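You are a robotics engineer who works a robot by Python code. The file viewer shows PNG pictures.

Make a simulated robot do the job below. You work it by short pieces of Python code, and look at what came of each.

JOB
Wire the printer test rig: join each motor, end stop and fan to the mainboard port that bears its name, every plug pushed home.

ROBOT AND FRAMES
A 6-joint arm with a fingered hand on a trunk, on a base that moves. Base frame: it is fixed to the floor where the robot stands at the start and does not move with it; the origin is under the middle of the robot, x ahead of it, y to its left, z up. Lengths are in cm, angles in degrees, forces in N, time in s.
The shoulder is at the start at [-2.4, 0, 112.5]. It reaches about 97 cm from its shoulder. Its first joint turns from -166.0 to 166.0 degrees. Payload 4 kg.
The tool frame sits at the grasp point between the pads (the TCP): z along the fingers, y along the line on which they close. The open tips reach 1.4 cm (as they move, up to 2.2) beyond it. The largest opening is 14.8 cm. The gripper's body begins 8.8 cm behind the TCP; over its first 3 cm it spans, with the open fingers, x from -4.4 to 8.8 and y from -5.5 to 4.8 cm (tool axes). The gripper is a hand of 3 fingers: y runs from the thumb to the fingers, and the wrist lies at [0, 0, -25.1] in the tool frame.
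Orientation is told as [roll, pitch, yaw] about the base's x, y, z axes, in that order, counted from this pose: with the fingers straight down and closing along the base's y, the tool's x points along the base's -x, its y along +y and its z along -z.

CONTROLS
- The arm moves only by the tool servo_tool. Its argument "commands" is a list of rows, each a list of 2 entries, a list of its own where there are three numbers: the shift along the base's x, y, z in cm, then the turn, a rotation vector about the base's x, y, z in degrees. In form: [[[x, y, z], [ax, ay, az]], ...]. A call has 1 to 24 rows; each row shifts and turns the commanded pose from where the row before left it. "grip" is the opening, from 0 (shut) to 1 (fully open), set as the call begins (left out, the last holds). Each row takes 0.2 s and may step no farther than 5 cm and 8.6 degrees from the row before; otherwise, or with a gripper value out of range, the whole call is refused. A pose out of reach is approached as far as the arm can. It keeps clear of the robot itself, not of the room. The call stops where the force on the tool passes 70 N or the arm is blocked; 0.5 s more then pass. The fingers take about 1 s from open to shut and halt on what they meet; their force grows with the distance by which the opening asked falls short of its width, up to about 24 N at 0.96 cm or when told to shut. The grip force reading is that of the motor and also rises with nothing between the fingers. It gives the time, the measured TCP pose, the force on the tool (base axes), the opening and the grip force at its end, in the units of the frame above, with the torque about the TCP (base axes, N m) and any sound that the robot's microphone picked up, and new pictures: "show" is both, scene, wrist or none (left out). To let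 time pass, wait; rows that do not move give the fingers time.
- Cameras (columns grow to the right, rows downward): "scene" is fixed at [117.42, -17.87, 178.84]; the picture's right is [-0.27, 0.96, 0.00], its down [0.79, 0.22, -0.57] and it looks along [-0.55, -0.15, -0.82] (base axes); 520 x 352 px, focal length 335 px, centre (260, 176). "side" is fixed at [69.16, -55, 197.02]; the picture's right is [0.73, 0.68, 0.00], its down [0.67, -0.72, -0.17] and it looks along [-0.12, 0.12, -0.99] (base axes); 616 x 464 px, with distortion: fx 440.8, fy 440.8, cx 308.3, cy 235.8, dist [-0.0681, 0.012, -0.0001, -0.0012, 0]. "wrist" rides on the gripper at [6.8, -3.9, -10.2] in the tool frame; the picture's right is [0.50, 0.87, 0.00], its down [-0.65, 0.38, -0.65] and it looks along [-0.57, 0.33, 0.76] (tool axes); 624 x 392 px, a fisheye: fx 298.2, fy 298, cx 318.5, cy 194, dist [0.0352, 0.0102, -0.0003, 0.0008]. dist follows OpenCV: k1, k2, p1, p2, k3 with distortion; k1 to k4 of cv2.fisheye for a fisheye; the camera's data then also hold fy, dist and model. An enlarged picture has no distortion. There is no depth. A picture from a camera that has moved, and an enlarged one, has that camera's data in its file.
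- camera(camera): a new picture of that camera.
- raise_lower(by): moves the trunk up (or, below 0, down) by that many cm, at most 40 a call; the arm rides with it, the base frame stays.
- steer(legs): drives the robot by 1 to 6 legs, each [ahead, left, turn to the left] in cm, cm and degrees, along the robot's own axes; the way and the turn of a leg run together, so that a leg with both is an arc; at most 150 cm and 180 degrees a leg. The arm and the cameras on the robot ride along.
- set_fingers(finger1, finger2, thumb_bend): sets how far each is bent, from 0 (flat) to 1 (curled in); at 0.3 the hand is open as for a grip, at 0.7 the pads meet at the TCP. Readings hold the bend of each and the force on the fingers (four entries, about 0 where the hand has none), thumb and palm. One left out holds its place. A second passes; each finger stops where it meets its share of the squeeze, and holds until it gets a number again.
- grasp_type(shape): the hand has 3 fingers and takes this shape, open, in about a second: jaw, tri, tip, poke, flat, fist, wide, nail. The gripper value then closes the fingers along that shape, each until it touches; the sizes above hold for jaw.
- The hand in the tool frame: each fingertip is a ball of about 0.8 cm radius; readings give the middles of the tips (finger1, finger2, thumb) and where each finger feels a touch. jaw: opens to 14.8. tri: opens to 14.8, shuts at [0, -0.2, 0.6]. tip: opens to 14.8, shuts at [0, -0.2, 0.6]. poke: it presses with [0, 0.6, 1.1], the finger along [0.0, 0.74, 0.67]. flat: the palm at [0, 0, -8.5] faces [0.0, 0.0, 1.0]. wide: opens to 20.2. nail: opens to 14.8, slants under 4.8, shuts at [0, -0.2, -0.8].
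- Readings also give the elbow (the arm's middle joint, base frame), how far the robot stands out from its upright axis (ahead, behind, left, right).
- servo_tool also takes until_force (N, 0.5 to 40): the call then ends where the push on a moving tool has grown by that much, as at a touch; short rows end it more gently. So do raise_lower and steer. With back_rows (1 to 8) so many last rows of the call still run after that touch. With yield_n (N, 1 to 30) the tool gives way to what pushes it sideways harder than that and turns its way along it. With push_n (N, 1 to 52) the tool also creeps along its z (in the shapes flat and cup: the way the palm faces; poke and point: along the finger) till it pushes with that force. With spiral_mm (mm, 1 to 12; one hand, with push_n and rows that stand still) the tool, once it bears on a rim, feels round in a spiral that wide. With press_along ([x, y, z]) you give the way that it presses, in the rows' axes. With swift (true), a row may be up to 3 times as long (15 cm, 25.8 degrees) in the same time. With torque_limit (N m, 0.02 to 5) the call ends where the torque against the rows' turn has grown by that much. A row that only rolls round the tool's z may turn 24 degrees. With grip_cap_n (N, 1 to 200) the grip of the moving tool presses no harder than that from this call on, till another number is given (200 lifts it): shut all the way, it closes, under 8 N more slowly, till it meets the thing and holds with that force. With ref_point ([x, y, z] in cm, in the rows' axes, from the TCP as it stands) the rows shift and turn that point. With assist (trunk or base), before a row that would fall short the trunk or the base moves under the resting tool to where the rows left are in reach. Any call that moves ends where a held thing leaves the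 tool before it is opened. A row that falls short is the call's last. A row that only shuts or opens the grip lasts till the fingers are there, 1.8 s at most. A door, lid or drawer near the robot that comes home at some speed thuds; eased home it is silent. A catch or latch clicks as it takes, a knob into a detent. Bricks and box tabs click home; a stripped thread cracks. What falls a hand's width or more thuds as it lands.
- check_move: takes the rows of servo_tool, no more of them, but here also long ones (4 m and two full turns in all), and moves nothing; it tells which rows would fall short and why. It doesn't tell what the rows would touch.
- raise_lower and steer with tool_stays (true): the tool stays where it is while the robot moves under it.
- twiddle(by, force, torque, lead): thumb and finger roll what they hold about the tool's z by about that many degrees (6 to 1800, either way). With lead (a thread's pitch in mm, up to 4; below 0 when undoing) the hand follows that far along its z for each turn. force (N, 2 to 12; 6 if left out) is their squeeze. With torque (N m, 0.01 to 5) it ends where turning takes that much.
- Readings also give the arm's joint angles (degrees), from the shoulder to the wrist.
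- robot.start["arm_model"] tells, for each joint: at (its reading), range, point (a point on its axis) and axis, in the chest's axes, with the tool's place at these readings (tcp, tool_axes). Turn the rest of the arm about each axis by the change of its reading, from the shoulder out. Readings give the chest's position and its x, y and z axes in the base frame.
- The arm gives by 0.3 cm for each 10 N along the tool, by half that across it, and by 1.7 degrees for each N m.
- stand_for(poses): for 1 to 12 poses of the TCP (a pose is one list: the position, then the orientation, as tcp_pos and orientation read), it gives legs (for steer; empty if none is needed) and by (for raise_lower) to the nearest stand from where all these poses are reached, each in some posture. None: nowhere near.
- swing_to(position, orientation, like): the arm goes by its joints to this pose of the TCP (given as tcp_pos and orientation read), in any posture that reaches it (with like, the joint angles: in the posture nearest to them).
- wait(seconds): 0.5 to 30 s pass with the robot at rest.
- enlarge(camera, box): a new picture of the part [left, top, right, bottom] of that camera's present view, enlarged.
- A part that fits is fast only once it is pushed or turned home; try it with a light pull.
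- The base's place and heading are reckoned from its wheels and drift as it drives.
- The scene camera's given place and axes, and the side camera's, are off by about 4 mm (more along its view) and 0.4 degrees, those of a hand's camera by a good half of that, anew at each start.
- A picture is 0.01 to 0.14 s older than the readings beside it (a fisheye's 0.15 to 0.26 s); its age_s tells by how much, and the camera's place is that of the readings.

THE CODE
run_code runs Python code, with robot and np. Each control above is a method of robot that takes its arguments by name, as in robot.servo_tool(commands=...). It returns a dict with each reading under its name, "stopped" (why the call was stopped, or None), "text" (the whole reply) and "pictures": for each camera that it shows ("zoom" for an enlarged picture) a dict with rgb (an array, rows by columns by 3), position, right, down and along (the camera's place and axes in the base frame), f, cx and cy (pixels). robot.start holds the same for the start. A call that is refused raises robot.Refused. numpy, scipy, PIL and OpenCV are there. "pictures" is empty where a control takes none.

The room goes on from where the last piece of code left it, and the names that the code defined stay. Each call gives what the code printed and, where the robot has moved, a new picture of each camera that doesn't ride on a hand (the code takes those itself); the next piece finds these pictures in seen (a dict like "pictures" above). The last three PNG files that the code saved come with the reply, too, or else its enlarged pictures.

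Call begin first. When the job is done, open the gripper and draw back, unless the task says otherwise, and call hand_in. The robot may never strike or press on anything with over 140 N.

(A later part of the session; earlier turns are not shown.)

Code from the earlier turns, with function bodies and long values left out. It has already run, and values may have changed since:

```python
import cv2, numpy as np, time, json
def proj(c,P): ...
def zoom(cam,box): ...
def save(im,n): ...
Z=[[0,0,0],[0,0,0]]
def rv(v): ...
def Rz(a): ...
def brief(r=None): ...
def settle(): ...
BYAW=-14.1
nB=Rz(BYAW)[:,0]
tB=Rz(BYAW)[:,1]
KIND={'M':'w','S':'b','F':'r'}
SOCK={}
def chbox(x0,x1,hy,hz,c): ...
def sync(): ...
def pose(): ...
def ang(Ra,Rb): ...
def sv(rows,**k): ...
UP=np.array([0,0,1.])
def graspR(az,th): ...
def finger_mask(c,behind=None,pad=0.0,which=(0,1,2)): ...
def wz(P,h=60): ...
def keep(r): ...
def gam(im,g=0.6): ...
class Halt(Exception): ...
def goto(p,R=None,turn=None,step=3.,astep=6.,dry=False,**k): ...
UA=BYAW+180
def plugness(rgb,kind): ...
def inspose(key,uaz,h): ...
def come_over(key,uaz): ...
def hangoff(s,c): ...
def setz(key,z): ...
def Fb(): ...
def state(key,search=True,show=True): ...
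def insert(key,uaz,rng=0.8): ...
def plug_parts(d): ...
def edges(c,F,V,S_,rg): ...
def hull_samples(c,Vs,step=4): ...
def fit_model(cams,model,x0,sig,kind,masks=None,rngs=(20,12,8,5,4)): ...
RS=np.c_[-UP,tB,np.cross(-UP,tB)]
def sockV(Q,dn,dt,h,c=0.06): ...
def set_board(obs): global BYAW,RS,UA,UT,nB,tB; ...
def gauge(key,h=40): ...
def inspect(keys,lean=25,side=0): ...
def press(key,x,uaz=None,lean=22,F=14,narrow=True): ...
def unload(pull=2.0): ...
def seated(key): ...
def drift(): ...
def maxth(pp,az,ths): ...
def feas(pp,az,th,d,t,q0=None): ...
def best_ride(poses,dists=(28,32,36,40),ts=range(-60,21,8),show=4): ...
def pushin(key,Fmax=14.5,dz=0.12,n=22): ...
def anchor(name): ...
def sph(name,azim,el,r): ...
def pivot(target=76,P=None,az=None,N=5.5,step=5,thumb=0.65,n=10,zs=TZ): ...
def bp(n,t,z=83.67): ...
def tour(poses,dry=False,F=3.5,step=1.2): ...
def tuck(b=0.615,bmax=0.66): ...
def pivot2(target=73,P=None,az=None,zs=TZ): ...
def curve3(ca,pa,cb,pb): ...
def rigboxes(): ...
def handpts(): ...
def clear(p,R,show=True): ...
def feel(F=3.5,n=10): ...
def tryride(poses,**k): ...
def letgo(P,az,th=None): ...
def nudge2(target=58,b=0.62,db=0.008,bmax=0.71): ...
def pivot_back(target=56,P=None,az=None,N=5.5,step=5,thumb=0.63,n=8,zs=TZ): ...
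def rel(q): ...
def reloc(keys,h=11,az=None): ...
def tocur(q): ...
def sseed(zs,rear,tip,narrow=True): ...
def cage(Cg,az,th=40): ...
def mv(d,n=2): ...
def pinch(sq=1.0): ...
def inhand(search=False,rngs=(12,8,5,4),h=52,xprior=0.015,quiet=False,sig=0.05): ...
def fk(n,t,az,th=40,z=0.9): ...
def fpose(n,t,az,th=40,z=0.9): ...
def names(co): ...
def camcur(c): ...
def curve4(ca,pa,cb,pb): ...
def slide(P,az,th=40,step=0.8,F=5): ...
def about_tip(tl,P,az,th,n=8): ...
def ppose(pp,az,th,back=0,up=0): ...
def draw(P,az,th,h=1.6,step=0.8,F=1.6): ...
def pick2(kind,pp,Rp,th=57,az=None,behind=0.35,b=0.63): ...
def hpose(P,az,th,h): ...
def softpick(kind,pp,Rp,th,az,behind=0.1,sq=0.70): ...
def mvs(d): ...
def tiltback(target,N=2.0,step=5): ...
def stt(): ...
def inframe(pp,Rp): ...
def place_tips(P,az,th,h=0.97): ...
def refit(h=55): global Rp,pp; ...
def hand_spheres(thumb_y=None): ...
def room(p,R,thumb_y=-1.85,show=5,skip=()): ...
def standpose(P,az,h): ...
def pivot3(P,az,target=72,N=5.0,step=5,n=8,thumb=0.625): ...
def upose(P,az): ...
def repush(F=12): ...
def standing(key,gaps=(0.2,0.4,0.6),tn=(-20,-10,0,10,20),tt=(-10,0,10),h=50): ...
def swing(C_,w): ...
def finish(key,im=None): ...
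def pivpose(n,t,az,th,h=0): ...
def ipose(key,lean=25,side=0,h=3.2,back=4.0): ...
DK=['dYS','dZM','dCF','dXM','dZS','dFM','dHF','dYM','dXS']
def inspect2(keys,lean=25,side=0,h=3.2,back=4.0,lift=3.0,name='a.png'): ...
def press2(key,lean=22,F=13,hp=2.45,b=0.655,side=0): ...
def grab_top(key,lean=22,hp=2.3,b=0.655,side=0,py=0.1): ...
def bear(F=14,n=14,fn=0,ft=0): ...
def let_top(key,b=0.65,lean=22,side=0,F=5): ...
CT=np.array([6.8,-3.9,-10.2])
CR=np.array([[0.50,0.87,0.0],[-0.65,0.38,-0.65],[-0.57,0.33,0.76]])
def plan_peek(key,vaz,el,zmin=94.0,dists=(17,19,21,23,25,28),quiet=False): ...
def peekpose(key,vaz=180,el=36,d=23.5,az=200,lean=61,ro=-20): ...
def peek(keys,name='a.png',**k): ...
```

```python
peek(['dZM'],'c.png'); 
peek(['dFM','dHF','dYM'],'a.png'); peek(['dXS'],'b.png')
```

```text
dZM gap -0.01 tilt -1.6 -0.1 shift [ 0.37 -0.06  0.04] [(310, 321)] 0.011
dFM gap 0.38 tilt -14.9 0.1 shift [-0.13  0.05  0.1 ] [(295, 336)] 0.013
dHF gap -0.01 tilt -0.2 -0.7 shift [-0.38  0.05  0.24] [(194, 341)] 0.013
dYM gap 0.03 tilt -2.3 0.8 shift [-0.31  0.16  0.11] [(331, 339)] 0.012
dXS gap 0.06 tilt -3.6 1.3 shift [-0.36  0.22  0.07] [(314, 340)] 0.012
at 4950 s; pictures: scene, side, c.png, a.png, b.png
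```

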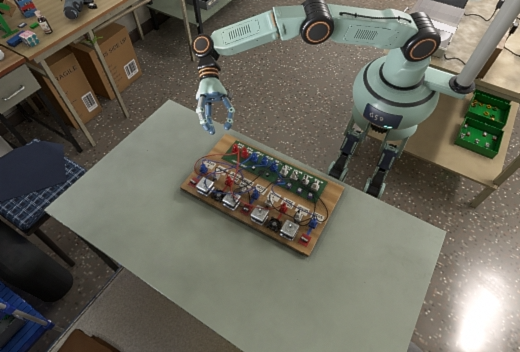

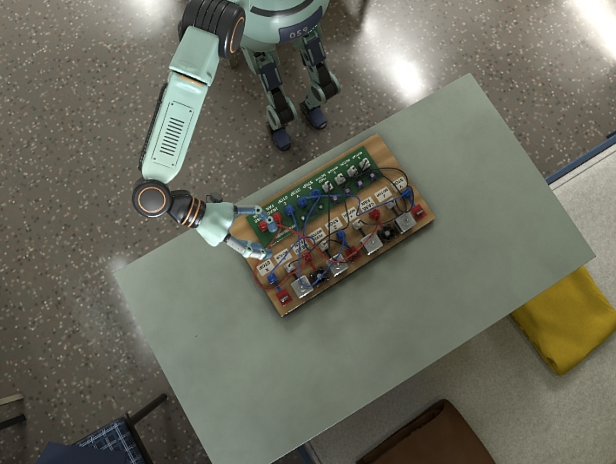

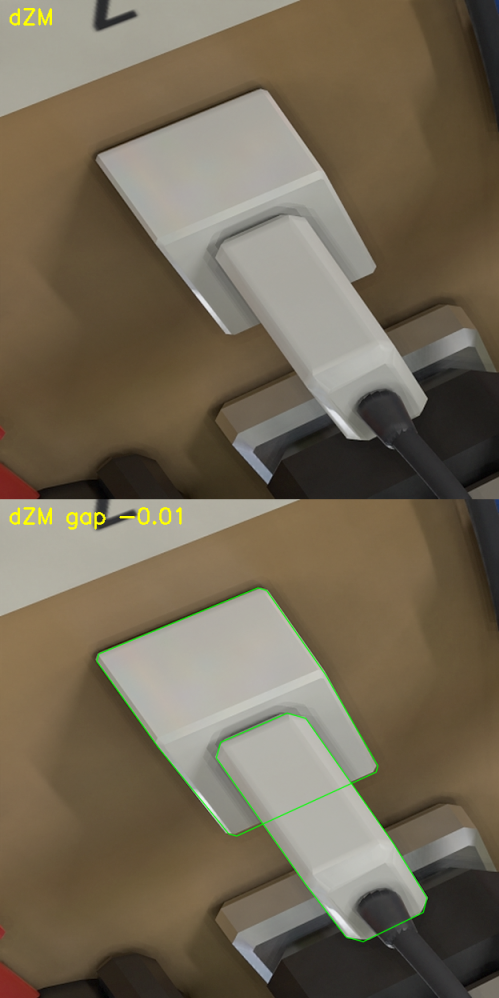

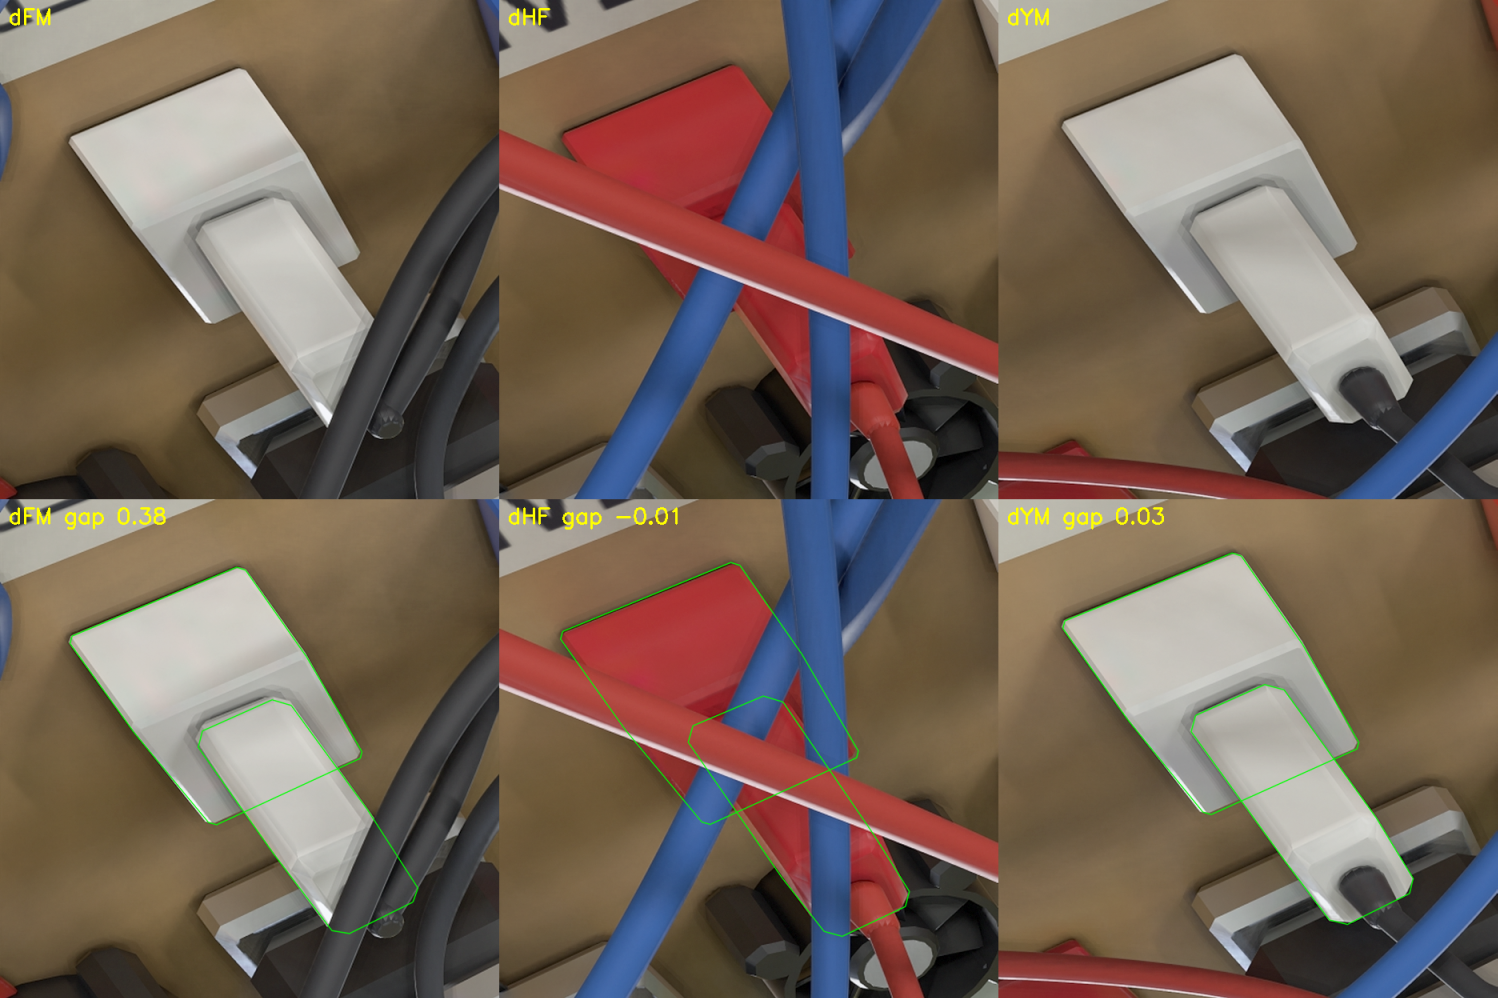

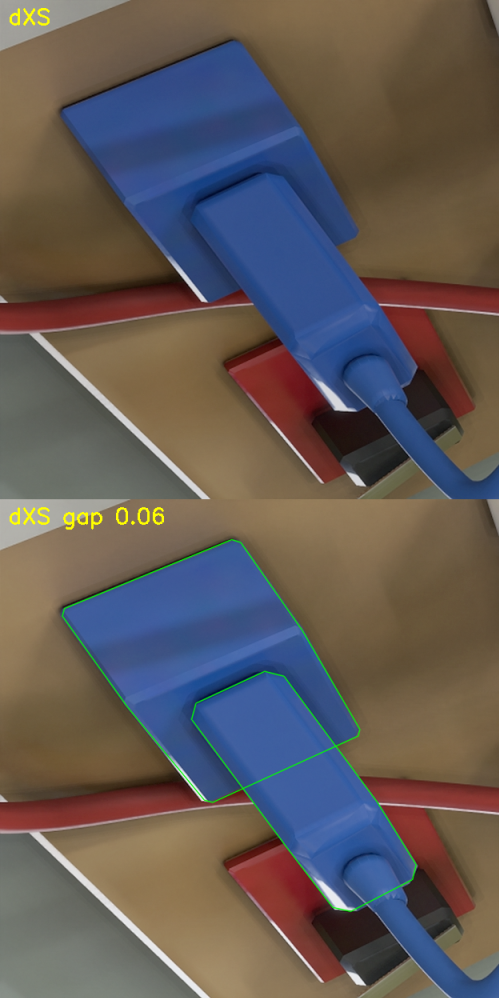

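```python
for k in ['dXS','dHF','dZS','dCF','dYS']:
    plan_peek(k,225,38,dists=(23,25,28)); plan_peek(k,135,38,dists=(23,25,28))
```

```text
dXS none
dXS (23, 155, 70, 0, 28, 7) [ -2.8 -16.1] 99.4
dHF (25, 170, 34, -60, 25, 3) [ -1.8 -22.7] 96.3
dHF (23, 155, 70, 0, 14, 10) [-2.8 -5.7] 99.4
dZS (25, 170, 34, -60, 34, 4) [ -1.8 -12.3] 96.3
dZS (25, 155, 34, -60, 33, 26) [-1.8 12.4] 96.3
dCF (25, 170, 34, -60, 35, 7) [-1.8 -1.9] 96.3
dCF (25, 110, 34, -60, 17, 19) [-6.5 14.7] 96.3
dYS (25, 170, 34, -60, 32, 11) [-1.8  8.5] 96.3
dYS (25, 125, 34, -60, 15, 30) [-4.2 27.3] 96.3
at 4950 s; pictures: none, as the robot has not moved
```

```python
VIEWS={k:[] for k in DK}
def shoot(key):
    z=wz(SOCK[key]+[0,0,0.5],30); VIEWS[key].append((z,finger_mask(z,np.linalg.norm(SOCK[key]-z['position'])+0.5,pad=0.1),SOCK[key].copy()))
goto(pose()[0]+[0,0,2],until_force=3)
for key in DK[::-1]:
    p,R=peekpose(key,vaz=222,el=40,d=28,az=170,lean=34,ro=-60)
    try: goto(p,R,turn=0,dry=True)
    except Halt as e: print(key,'skip',e); continue
    goto(p,R,turn=0,until_force=3); settle(); shoot(key)
ims=[]
for k in DK[::-1]:
    if VIEWS[k]:
        im=gam(VIEWS[k][-1][0]['rgb'],0.8).copy(); cv2.putText(im,k,(10,30),0,0.9,(255,255,0),2); ims.append(im)
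while len(ims)%3: ims.append(ims[0]*0)
save(cv2.resize(np.vstack([np.hstack(ims[i:i+3]) for i in range(0,len(ims),3)]),None,fx=0.7,fy=0.7,interpolation=cv2.INTER_AREA),'a.png')
```

```text
dXS skip no path [(0, [51.0, 86.0, 0.0, -12.0, 32.0, 83.0, -116.0], -14, 28, np.float64(0.198))]
dYM skip no path [(0, [49.0, 82.0, 0.0, -5.0, 33.0, 79.0, -117.0], -8, 43, np.float64(0.078))]
at 4974 s; pictures: scene, side, a.png
```

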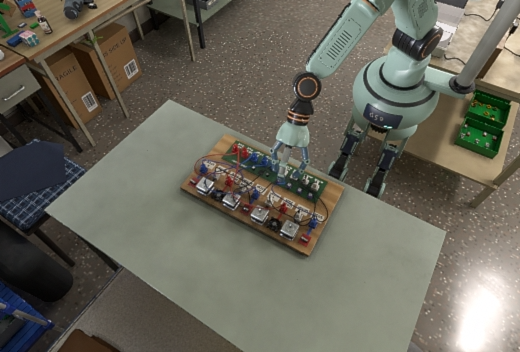

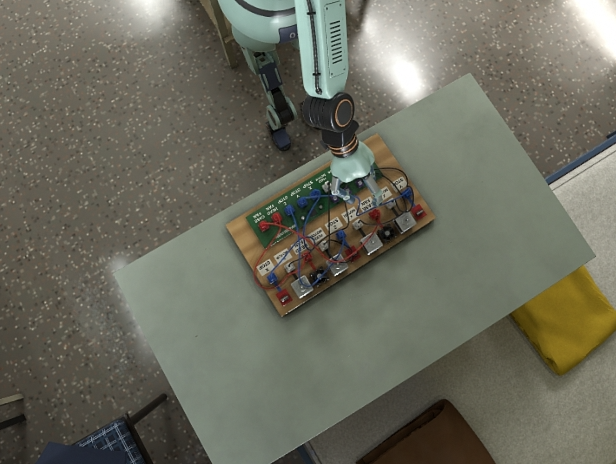

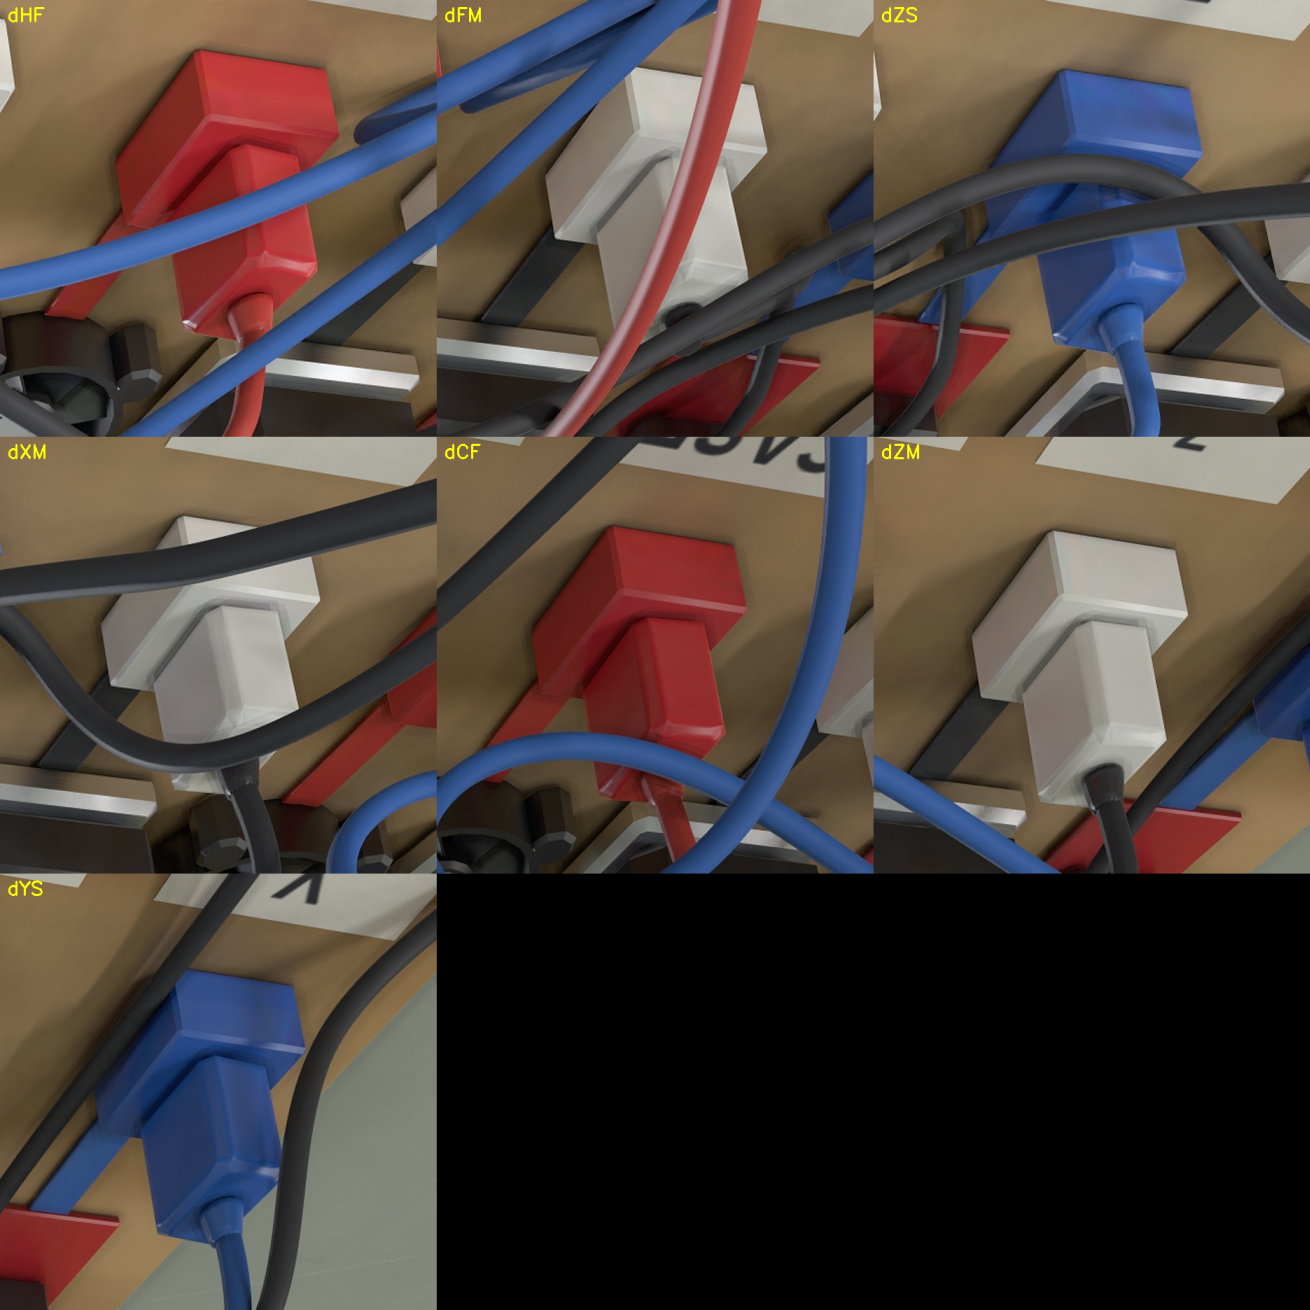

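```python
goto(pose()[0]+[0,0,2],until_force=3)
for key in DK:
    pr=plan_peek(key,145,40,zmin=96,dists=(26,28,31))
    if pr is None: continue
    goto(pr[0]+[0,0,2],pr[1],turn=0,until_force=3); goto(*pr,until_force=3); settle(); shoot(key); goto(pr[0]+[0,0,2],until_force=3)
def joint(key):
    V=VIEWS[key]; kind=KIND[key[2]]; sh0=[]
    def base(q,g,a,b): return [sockV(q,2.0,2.2,1.36,0.07),q+[0,0,g-0.8]+(chbox(-3.0,-0.8,0.6,0.8,0.155))@(rv(a*tB-b*nB)@RS).T]
    for z,m,Q in V:
        F=cv2.GaussianBlur(plugness(z['rgb'],kind),(0,0),2.5); gy,gx=np.gradient(F); gx*=6*(1-m); gy*=6*(1-m)
        S_=hull_samples(z,base(Q,0,0,0)); q=np.array([s[4] for s in S_]); n=np.array([s[5] for s in S_]); g=np.arange(-0.9,0.91,0.04)
        sh=np.array([[a,b,0] for a in g for b in g]); X=q[None]+(proj(z,Q+sh)-proj(z,[Q]))[:,None]
        u=np.clip(X[...,0].round().astype(int),0,623); v=np.clip(X[...,1].round().astype(int),0,623)
        sc=np.clip(-(gx[v,u]*n[:,0]+gy[v,u]*n[:,1])-2*abs(gx[v,u]*n[:,1]-gy[v,u]*n[:,0]),0,0.45).sum(1); sh0+=list(sh[sc.argmax()])
    x,n,rms,ims=fit_model([v[0] for v in V],lambda x,ci:base(V[ci][2]+x[3+3*ci:6+3*ci],*x[:3]),np.r_[0,0,0,sh0],[0.5,3,3]+[0.4,0.4,0.1]*len(V),kind,masks=[v[1] for v in V],rngs=(10,8,5,4))
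    print(key,'gap %.2f tilt %.1f %.1f'%tuple(x[:3]),n,rms); im=ims[-1]; cv2.putText(im,'%s %.2f'%(key,x[0]),(10,30),0,0.9,(255,255,0),2); return im
ims=[joint(k) for k in DK if VIEWS[k]]
while len(ims)%3: ims.append(ims[0]*0)
save(cv2.resize(np.vstack([np.hstack(ims[i:i+3]) for i in range(0,len(ims),3)]),None,fx=0.7,fy=0.7,interpolation=cv2.INTER_AREA),'a.png')
```

```text
dYS (28, 155, 34, -60, 37, 33) [-5.5 31.6] 99.0
dZM (26, 170, 61, -20, 23, 27) [-3.9 23.6] 102.0
Traceback (most recent call last):
  File "code425", line 5, in <module>
    goto(pr[0]+[0,0,2],pr[1],turn=0,until_force=3); goto(*pr,until_force=3); settle(); shoot(key); goto(pr[0]+[0,0,2],until_force=3)
    ~~~~^^^^^^^^^^^^^^^^^^^^^^^^^^^^^^^^^^^^^^^^^^
  File "code50", line 45, in goto
    if np.linalg.norm(raw()[0]-p)>1.0 or ang(raw()[1],R)>3: raise Halt('fell short '+r['text'])
                                                            ^^^^^^^^^^^^^^^^^^^^^^^^^^^^^^^^^^^
Halt: fell short clock: 4989.3
tcp_pos: [65.81, -11.24, 101.93]
orientation: [32.6, -24.3, -72.2]
contact_force: [0.0, -0.7, 0.0]
wrist_torque: [0.02, -0.01, 0.03]
gripper_width: 4.41
finger_force: 0.1
shape: fingers
bend: [0.56, 0.56, 0.56]
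finger forces: [0.0, 0.1, 0.0, 0.0, 0.1, 0.0]
fingertips: [[2.93, 1.8, 0.61], [-2.88, 1.69, 0.6], [-0.11, -3.38, 0.62]]
joint angles: [-4.5, 18.2, 0.0, 113.4, -22.9, 1.3, -17.2]
elbow: [25.67, -0.84, 144.72]
out of reach, approached as far as the arm can: row 5 (row 5: the arm can't take that pose from this posture; short by 0.8 cm and 4.0 degrees)
joints allow a turn about the tool's z of: [280.0, -210.0]
trunk travel left (down, up): [-27.7, 4.0]
robot x, y, heading: [8.7, 3.66, -18.9]
stands out: [63.0, 27.7, 35.9, 26.0]
chest position: [3.85, 5.45, 113.05]
chest axes: [[0.9367, -0.3249, -0.1304], [0.3277, 0.9448, 0.0001], [0.1232, -0.0429, 0.9915]]
stops so far: 1
at 4989 s; pictures: scene, side, 6717_zoom.png
```

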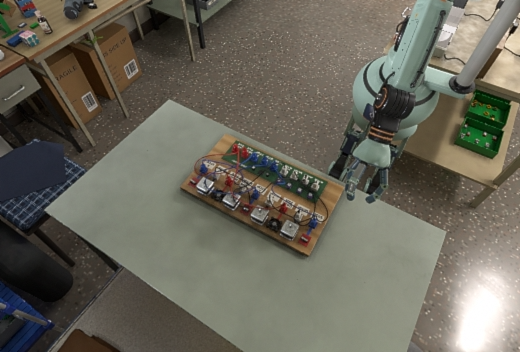

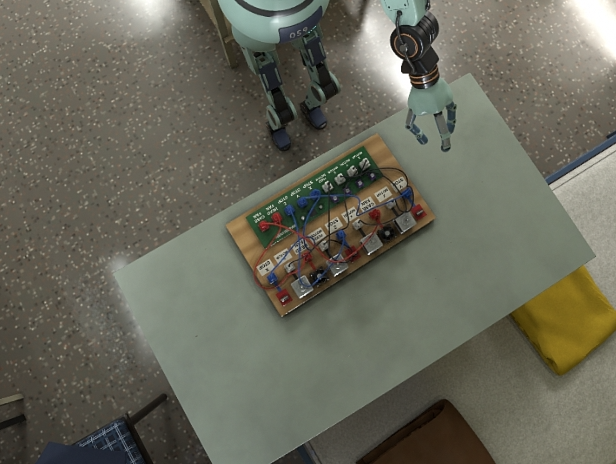

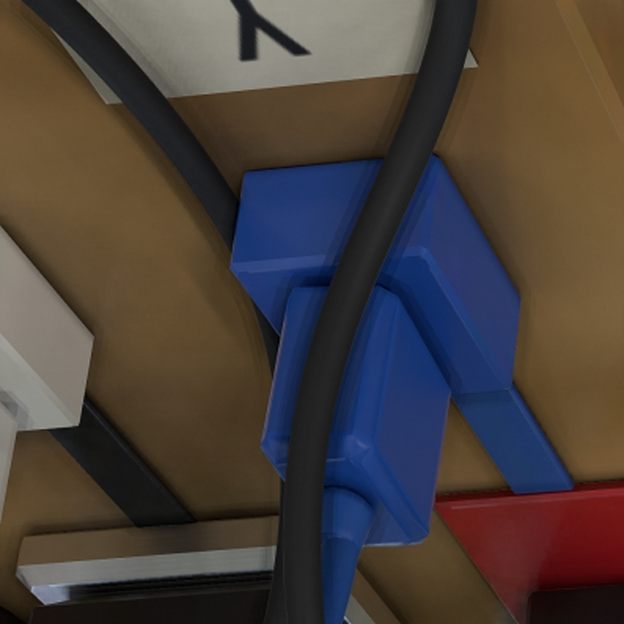

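```python
sync()
kw=dict(vaz=142,el=42,d=29,az=150,lean=28,ro=-60)
ps=[peekpose(k,**kw) for k in DK[1:]]
tour(ps,dry=True)
HS=hand_spheres()+[('cam',CT,2.5)]; print(min((ps[0][0]+ps[0][1]@h[1])[2]-h[2] for h in HS))
u=np.cos(np.radians(42))*Rz(BYAW+142)[:,0]+np.sin(np.radians(42))*UP; v=CR@(ps[0][1].T@-u); v/=np.linalg.norm(v); print(298*np.arccos(v[2])*v[:2]/np.linalg.norm(v[:2]))
```

```text
[ 64. -13.  99.] [ -5.  23.   0. 105. -25.  19. -23.] 35 8 0.001
[ 63. -18.  99.] [  1.  23.   0. 105. -15.  18. -37.] 42 8 0.0
[ 61. -23.  99.] [  7.  23.   0. 104.  -3.  17. -54.] 42 8 0.0
[ 60. -28.  99.] [ 13.  25.   0. 102.   8.  18. -69.] 44 8 0.0
[ 58. -33.  99.] [ 19.  27.   0.  98.  17.  21. -82.] 47 7 0.0
[ 57. -38.  99.] [ 24.  29.   0.  94.  22.  24. -91.] 51 5 0.0
[ 55. -43.  99.] [ 29.  33.   0.  88.  26.  28. -97.] 56 3 0.0
[ 53. -48.  99.] [  34.   37.    0.   80.   27.   33. -101.] 63 4 0.0
96.95156059948503
[-100.79 -118.56]
at 4989 s; pictures: none, as the robot has not moved
```

```python
for key in DK[1:]:
    goto(*peekpose(key,**kw),turn=0,astep=4,until_force=3); settle(); shoot(key)
def joint(key):
    V=VIEWS[key]; kind=KIND[key[2]]; sh0=[]
    def base(q,g,a,b): return [sockV(q,2.0,2.2,1.36,0.07),q+[0,0,g-0.8]+(chbox(-3.0,-0.8,0.6,0.8,0.155))@(rv(a*tB-b*nB)@RS).T]
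    for z,m,Q in V:
        F=cv2.GaussianBlur(plugness(z['rgb'],kind),(0,0),2.5); gy,gx=np.gradient(F); gx*=6*(1-m); gy*=6*(1-m)
        S_=hull_samples(z,base(Q,0,0,0)); q=np.array([s[4] for s in S_]); n=np.array([s[5] for s in S_]); g=np.arange(-0.9,0.91,0.04)
        sh=np.array([[a,b,0] for a in g for b in g]); X=q[None]+(proj(z,Q+sh)-proj(z,[Q]))[:,None]
        u=np.clip(X[...,0].round().astype(int),0,623); v=np.clip(X[...,1].round().astype(int),0,623)
        sc=np.clip(-(gx[v,u]*n[:,0]+gy[v,u]*n[:,1])-2*abs(gx[v,u]*n[:,1]-gy[v,u]*n[:,0]),0,0.45).sum(1); sh0+=list(sh[sc.argmax()])
    x,n,rms,ims=fit_model([v[0] for v in V],lambda x,ci:base(V[ci][2]+x[3+3*ci:6+3*ci],*x[:3]),np.r_[0,0,0,sh0],[0.5,3,3]+[0.4,0.4,0.1]*len(V),kind,masks=[v[1] for v in V],rngs=(10,8,5,4))
    print(key,'gap %.2f tilt %.1f %.1f'%tuple(x[:3]),n,rms); im=ims[-1]; cv2.putText(im,'%s %.2f'%(key,x[0]),(10,30),0,0.9,(255,255,0),2); return im
ims=[joint(k) for k in DK if VIEWS[k]]
while len(ims)%3: ims.append(ims[0]*0)
save(cv2.resize(np.vstack([np.hstack(ims[i:i+3]) for i in range(0,len(ims),3)]),None,fx=0.7,fy=0.7,interpolation=cv2.INTER_AREA),'a.png')
```

```text
dYS gap 0.01 tilt -1.1 -0.5 [(199, 282), (235, 281)] 0.014
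dZM gap -0.02 tilt -0.3 -0.0 [(276, 284), (264, 274)] 0.01
dCF gap -0.03 tilt -0.3 0.2 [(240, 284), (227, 277)] 0.01
dXM gap 0.01 tilt -1.5 0.2 [(223, 287), (257, 276)] 0.011
dZS gap 0.00 tilt -2.0 -0.1 [(224, 289), (222, 277)] 0.012
dFM gap 0.02 tilt -0.8 0.1 [(228, 293), (223, 280)] 0.014
dHF gap 0.00 tilt -0.3 -0.1 [(252, 298), (202, 281)] 0.012
dYM gap 0.07 tilt -2.3 1.8 [(247, 281)] 0.009
dXS gap -0.03 tilt -0.2 0.4 [(272, 281)] 0.01
at 5013 s; pictures: scene, side, a.png
```

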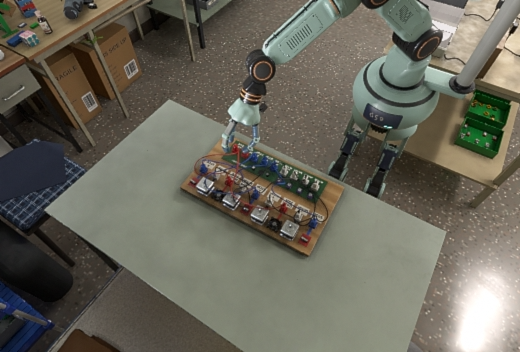

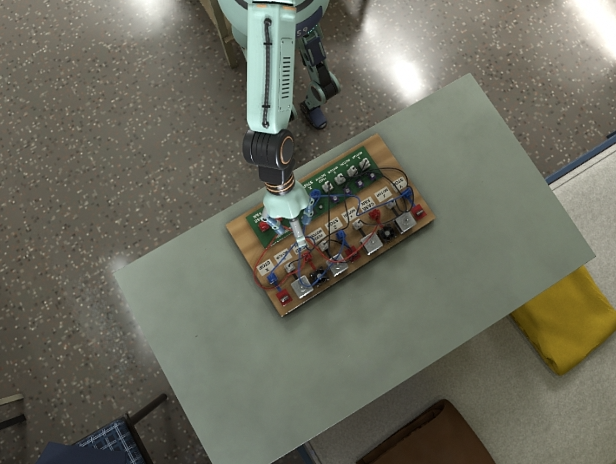

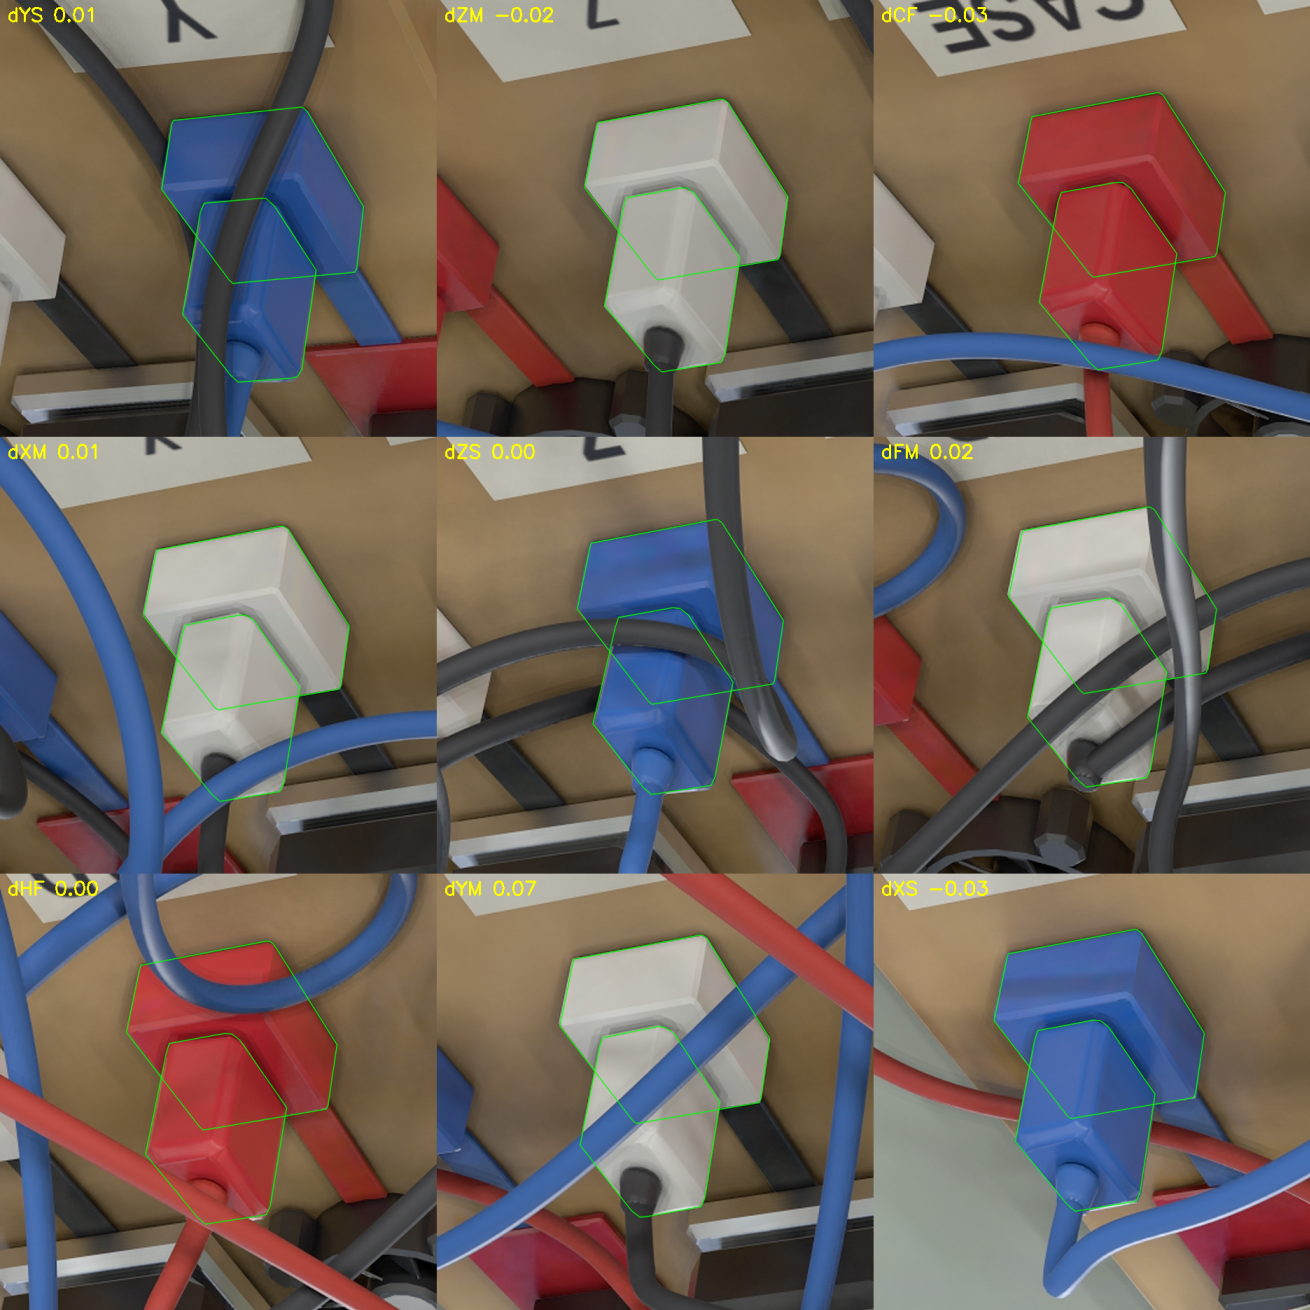

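```python
goto(pose()[0]+[0,0,4],until_force=3)
goto(ipose('mZS',h=4,back=11)[0],graspR(UA,-25),until_force=3)
inspect2(['mZS','mHF','mCF'],h=4.5,lift=4,name='c.png')
goto(pose()[0]+[0,0,8],until_force=3)
goto(bp(-22,-24,112),graspR(UA,-15),until_force=3); settle(); brief()
def mosaic(cam,x0,y0,w,h,nx,ny):
    return np.vstack([np.hstack([zoom(cam,[x0+i*w,y0+j*h,x0+(i+1)*w,y0+(j+1)*h])['rgb'] for i in range(nx)]) for j in range(ny)])
save(gam(mosaic('side',224,140,108,81,2,2),0.85),'a.png')
save(gam(mosaic('scene',178,135,84,57,2,2),0.85),'b.png')
```

```text
mZS gap -0.08 tilt 2.0 -0.6 shift [-0.3   0.35 -0.14] [(300, 303)] 0.009
   F [0.39 0.23 0.02] None
mHF gap 0.01 tilt -0.6 0.6 shift [-0.26  0.21 -0.09] [(290, 299)] 0.008
   F [ 0.04 -0.05 -0.15] None
mCF gap -0.02 tilt -0.3 0.2 shift [-0.14  0.13 -0.17] [(287, 300)] 0.008
   F [ 0.04 -0.13  0.11] None
t 5048.6 p [32.94, -56.02, 112.08] o [14.9, 0.1, -107.8] F [0.0, 0.3, -0.6] T [0.0, -0.02, 0.02] w 4.41 ff 0.0 q [54.4, 36.2, 0.0, 59.5, 19.2, 72.2, -59.7]   []
at 5049 s; pictures: scene, side, c.png, a.png, b.png
```

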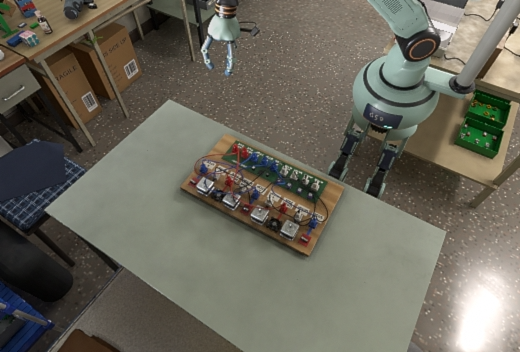

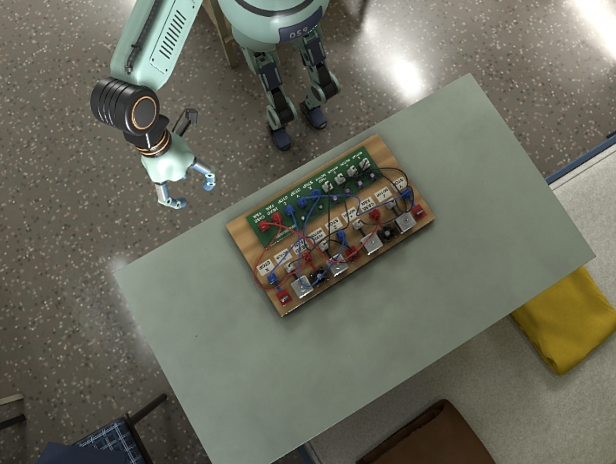

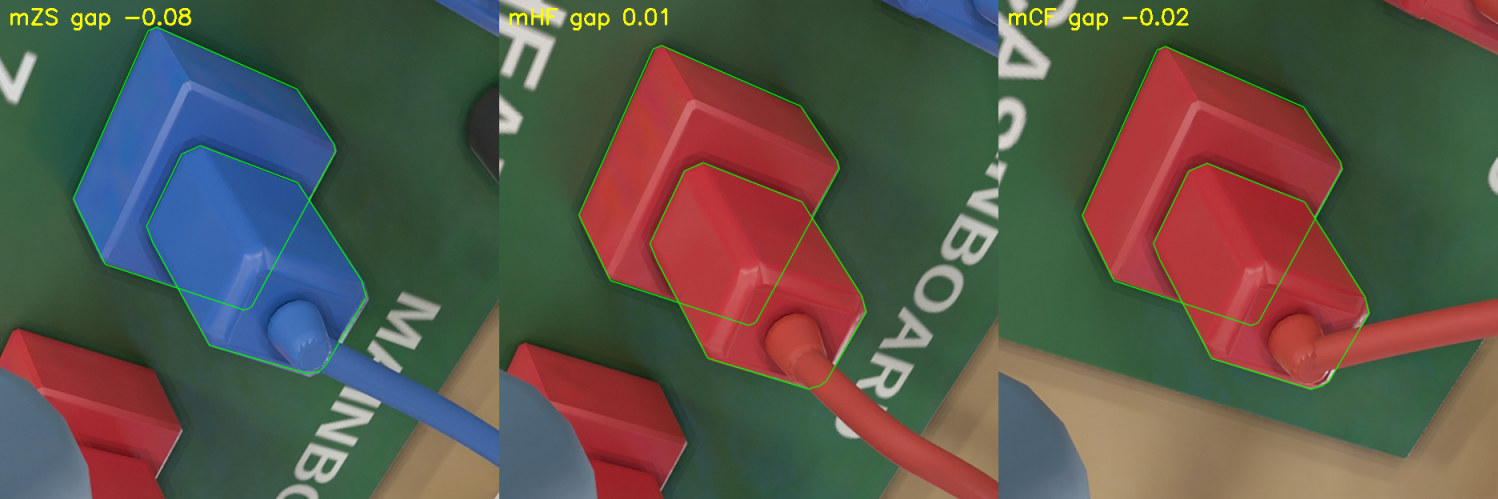

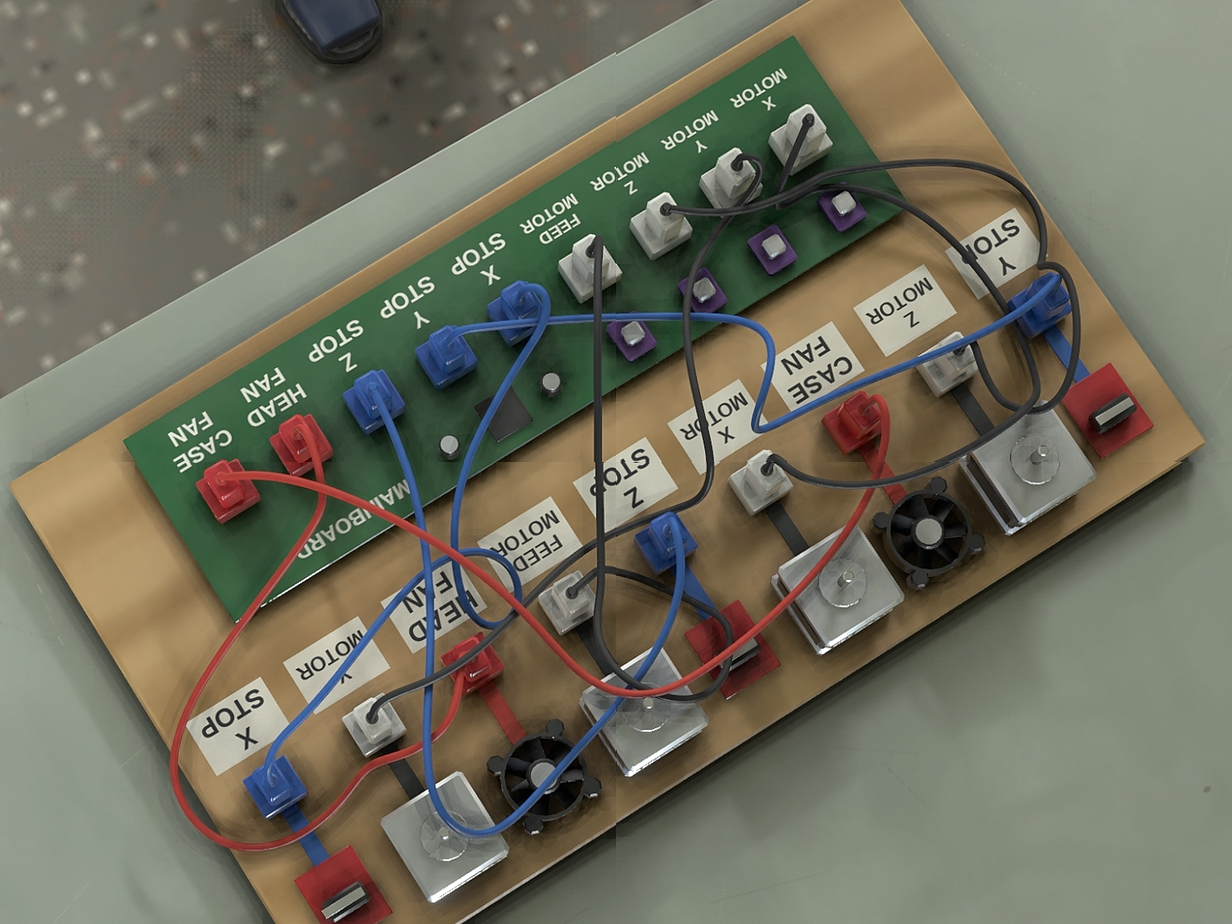

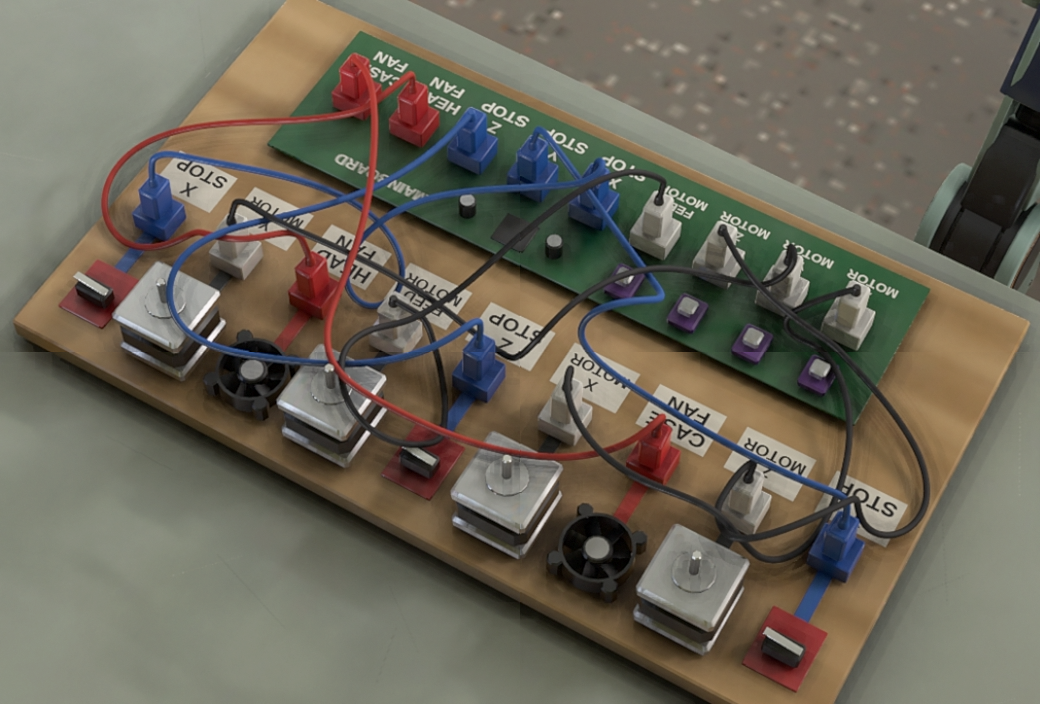

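```python
r=sv([Z,Z,Z],grip=1.0); r=keep(robot.wait(seconds=10)); print(r['text'][:420])
c1=robot.camera(camera='scene')['pictures']['scene']['rgb']; c2=robot.camera(camera='side')['pictures']['side']['rgb']
s1=robot.start['pictures']['scene']['rgb']; s2=robot.start['pictures']['side']['rgb']
save(cv2.resize(np.hstack([s1,c1]),None,fx=1.4,fy=1.4),'a.png'); save(np.hstack([s2,c2]),'b.png')
save(np.clip(np.abs(s2.astype(int)-c2.astype(int))*3,0,255).astype(np.uint8),'c.png')
```

```text
clock: 5060.2
tcp_pos: [32.94, -56.02, 112.08]
orientation: [14.9, 0.1, -107.8]
contact_force: [0.9, 0.8, -0.3]
mean force: [0.04, -0.04, 0.0]
wrist_torque: [-0.01, 0.02, 0.02]
gripper_width: 14.76
finger_force: 0.1
shape: tip
bend: [0.3, 0.3, 0.3]
finger forces: [0.0, 0.1, 0.0, 0.0, 0.0, 0.0]
fingertips: [[7.09, 4.11, 0.56], [-7.06, 4.09, 0.57], [0.04, -8.27, 0.65]]
joint angles: [54.4, 36.2, 0.0, 59.5, 19.2, 72.2,
at 5060 s; pictures: scene, side, a.png, b.png, c.png
```

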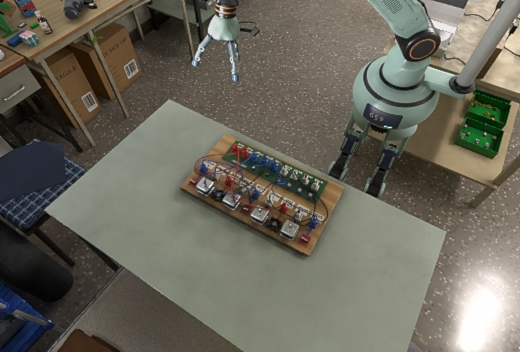

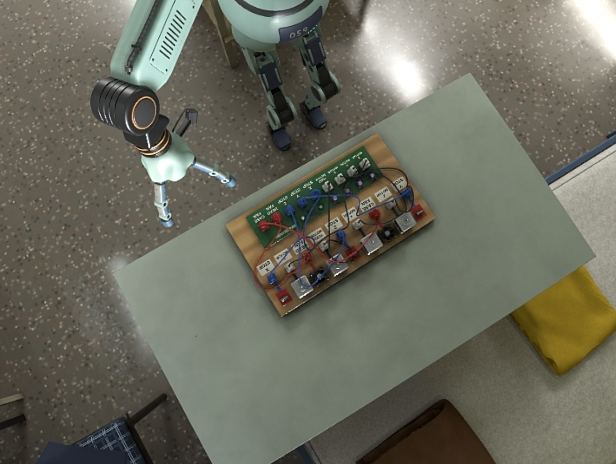

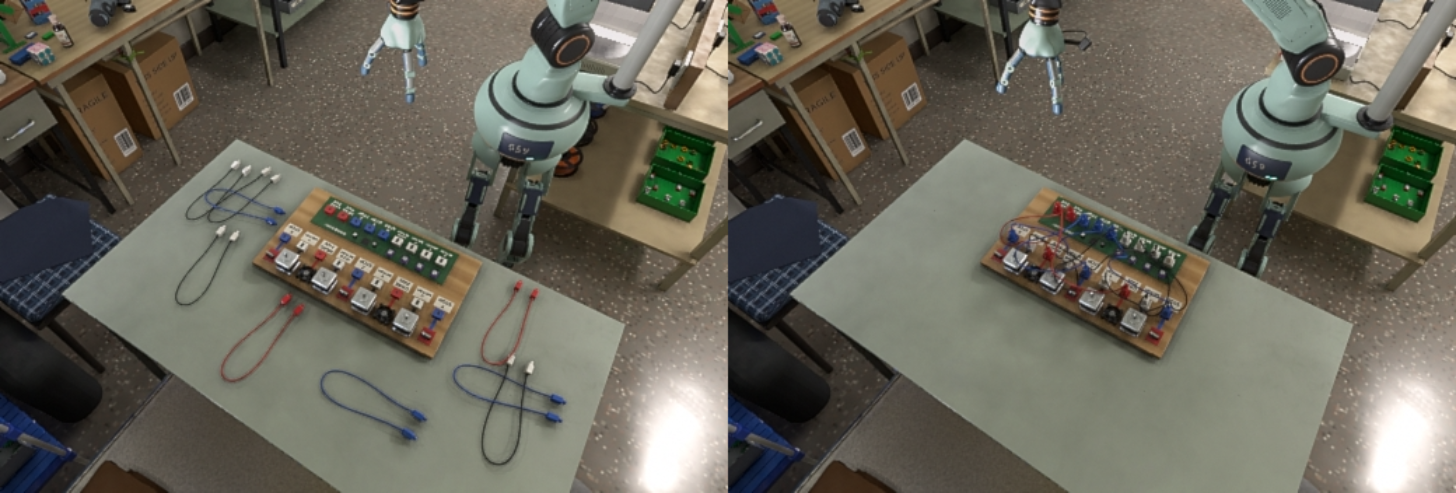

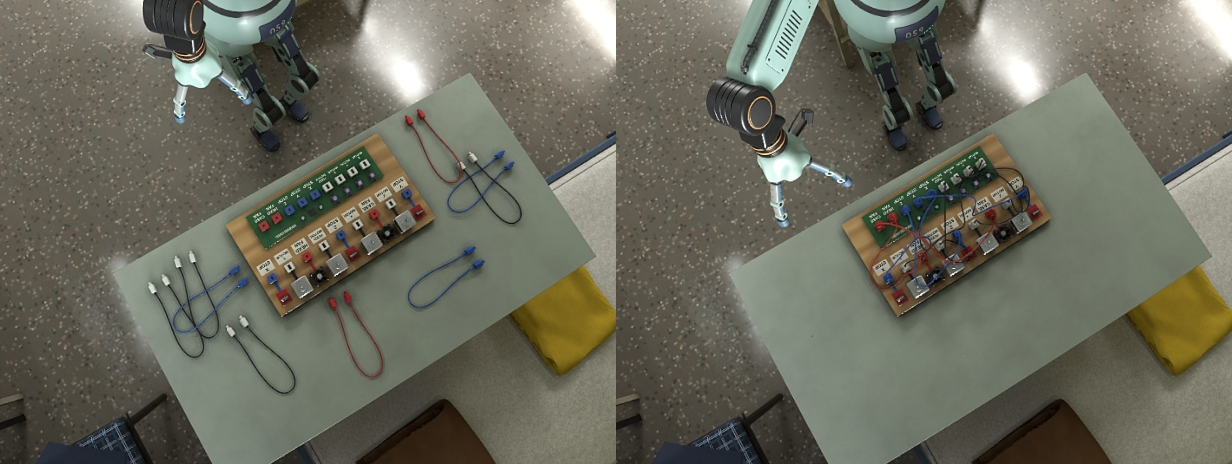

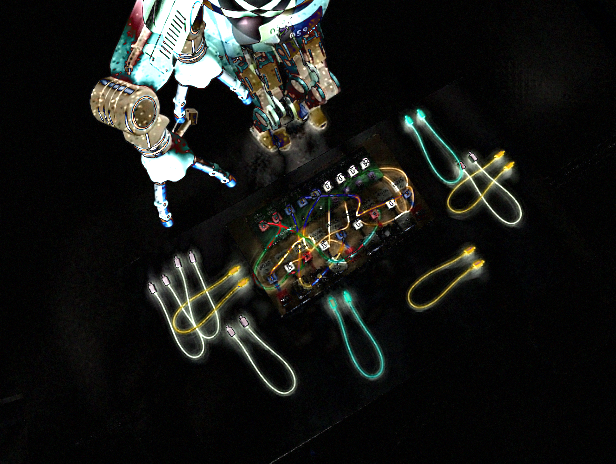

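Request:
hand_in()

```text
Handed in.
```

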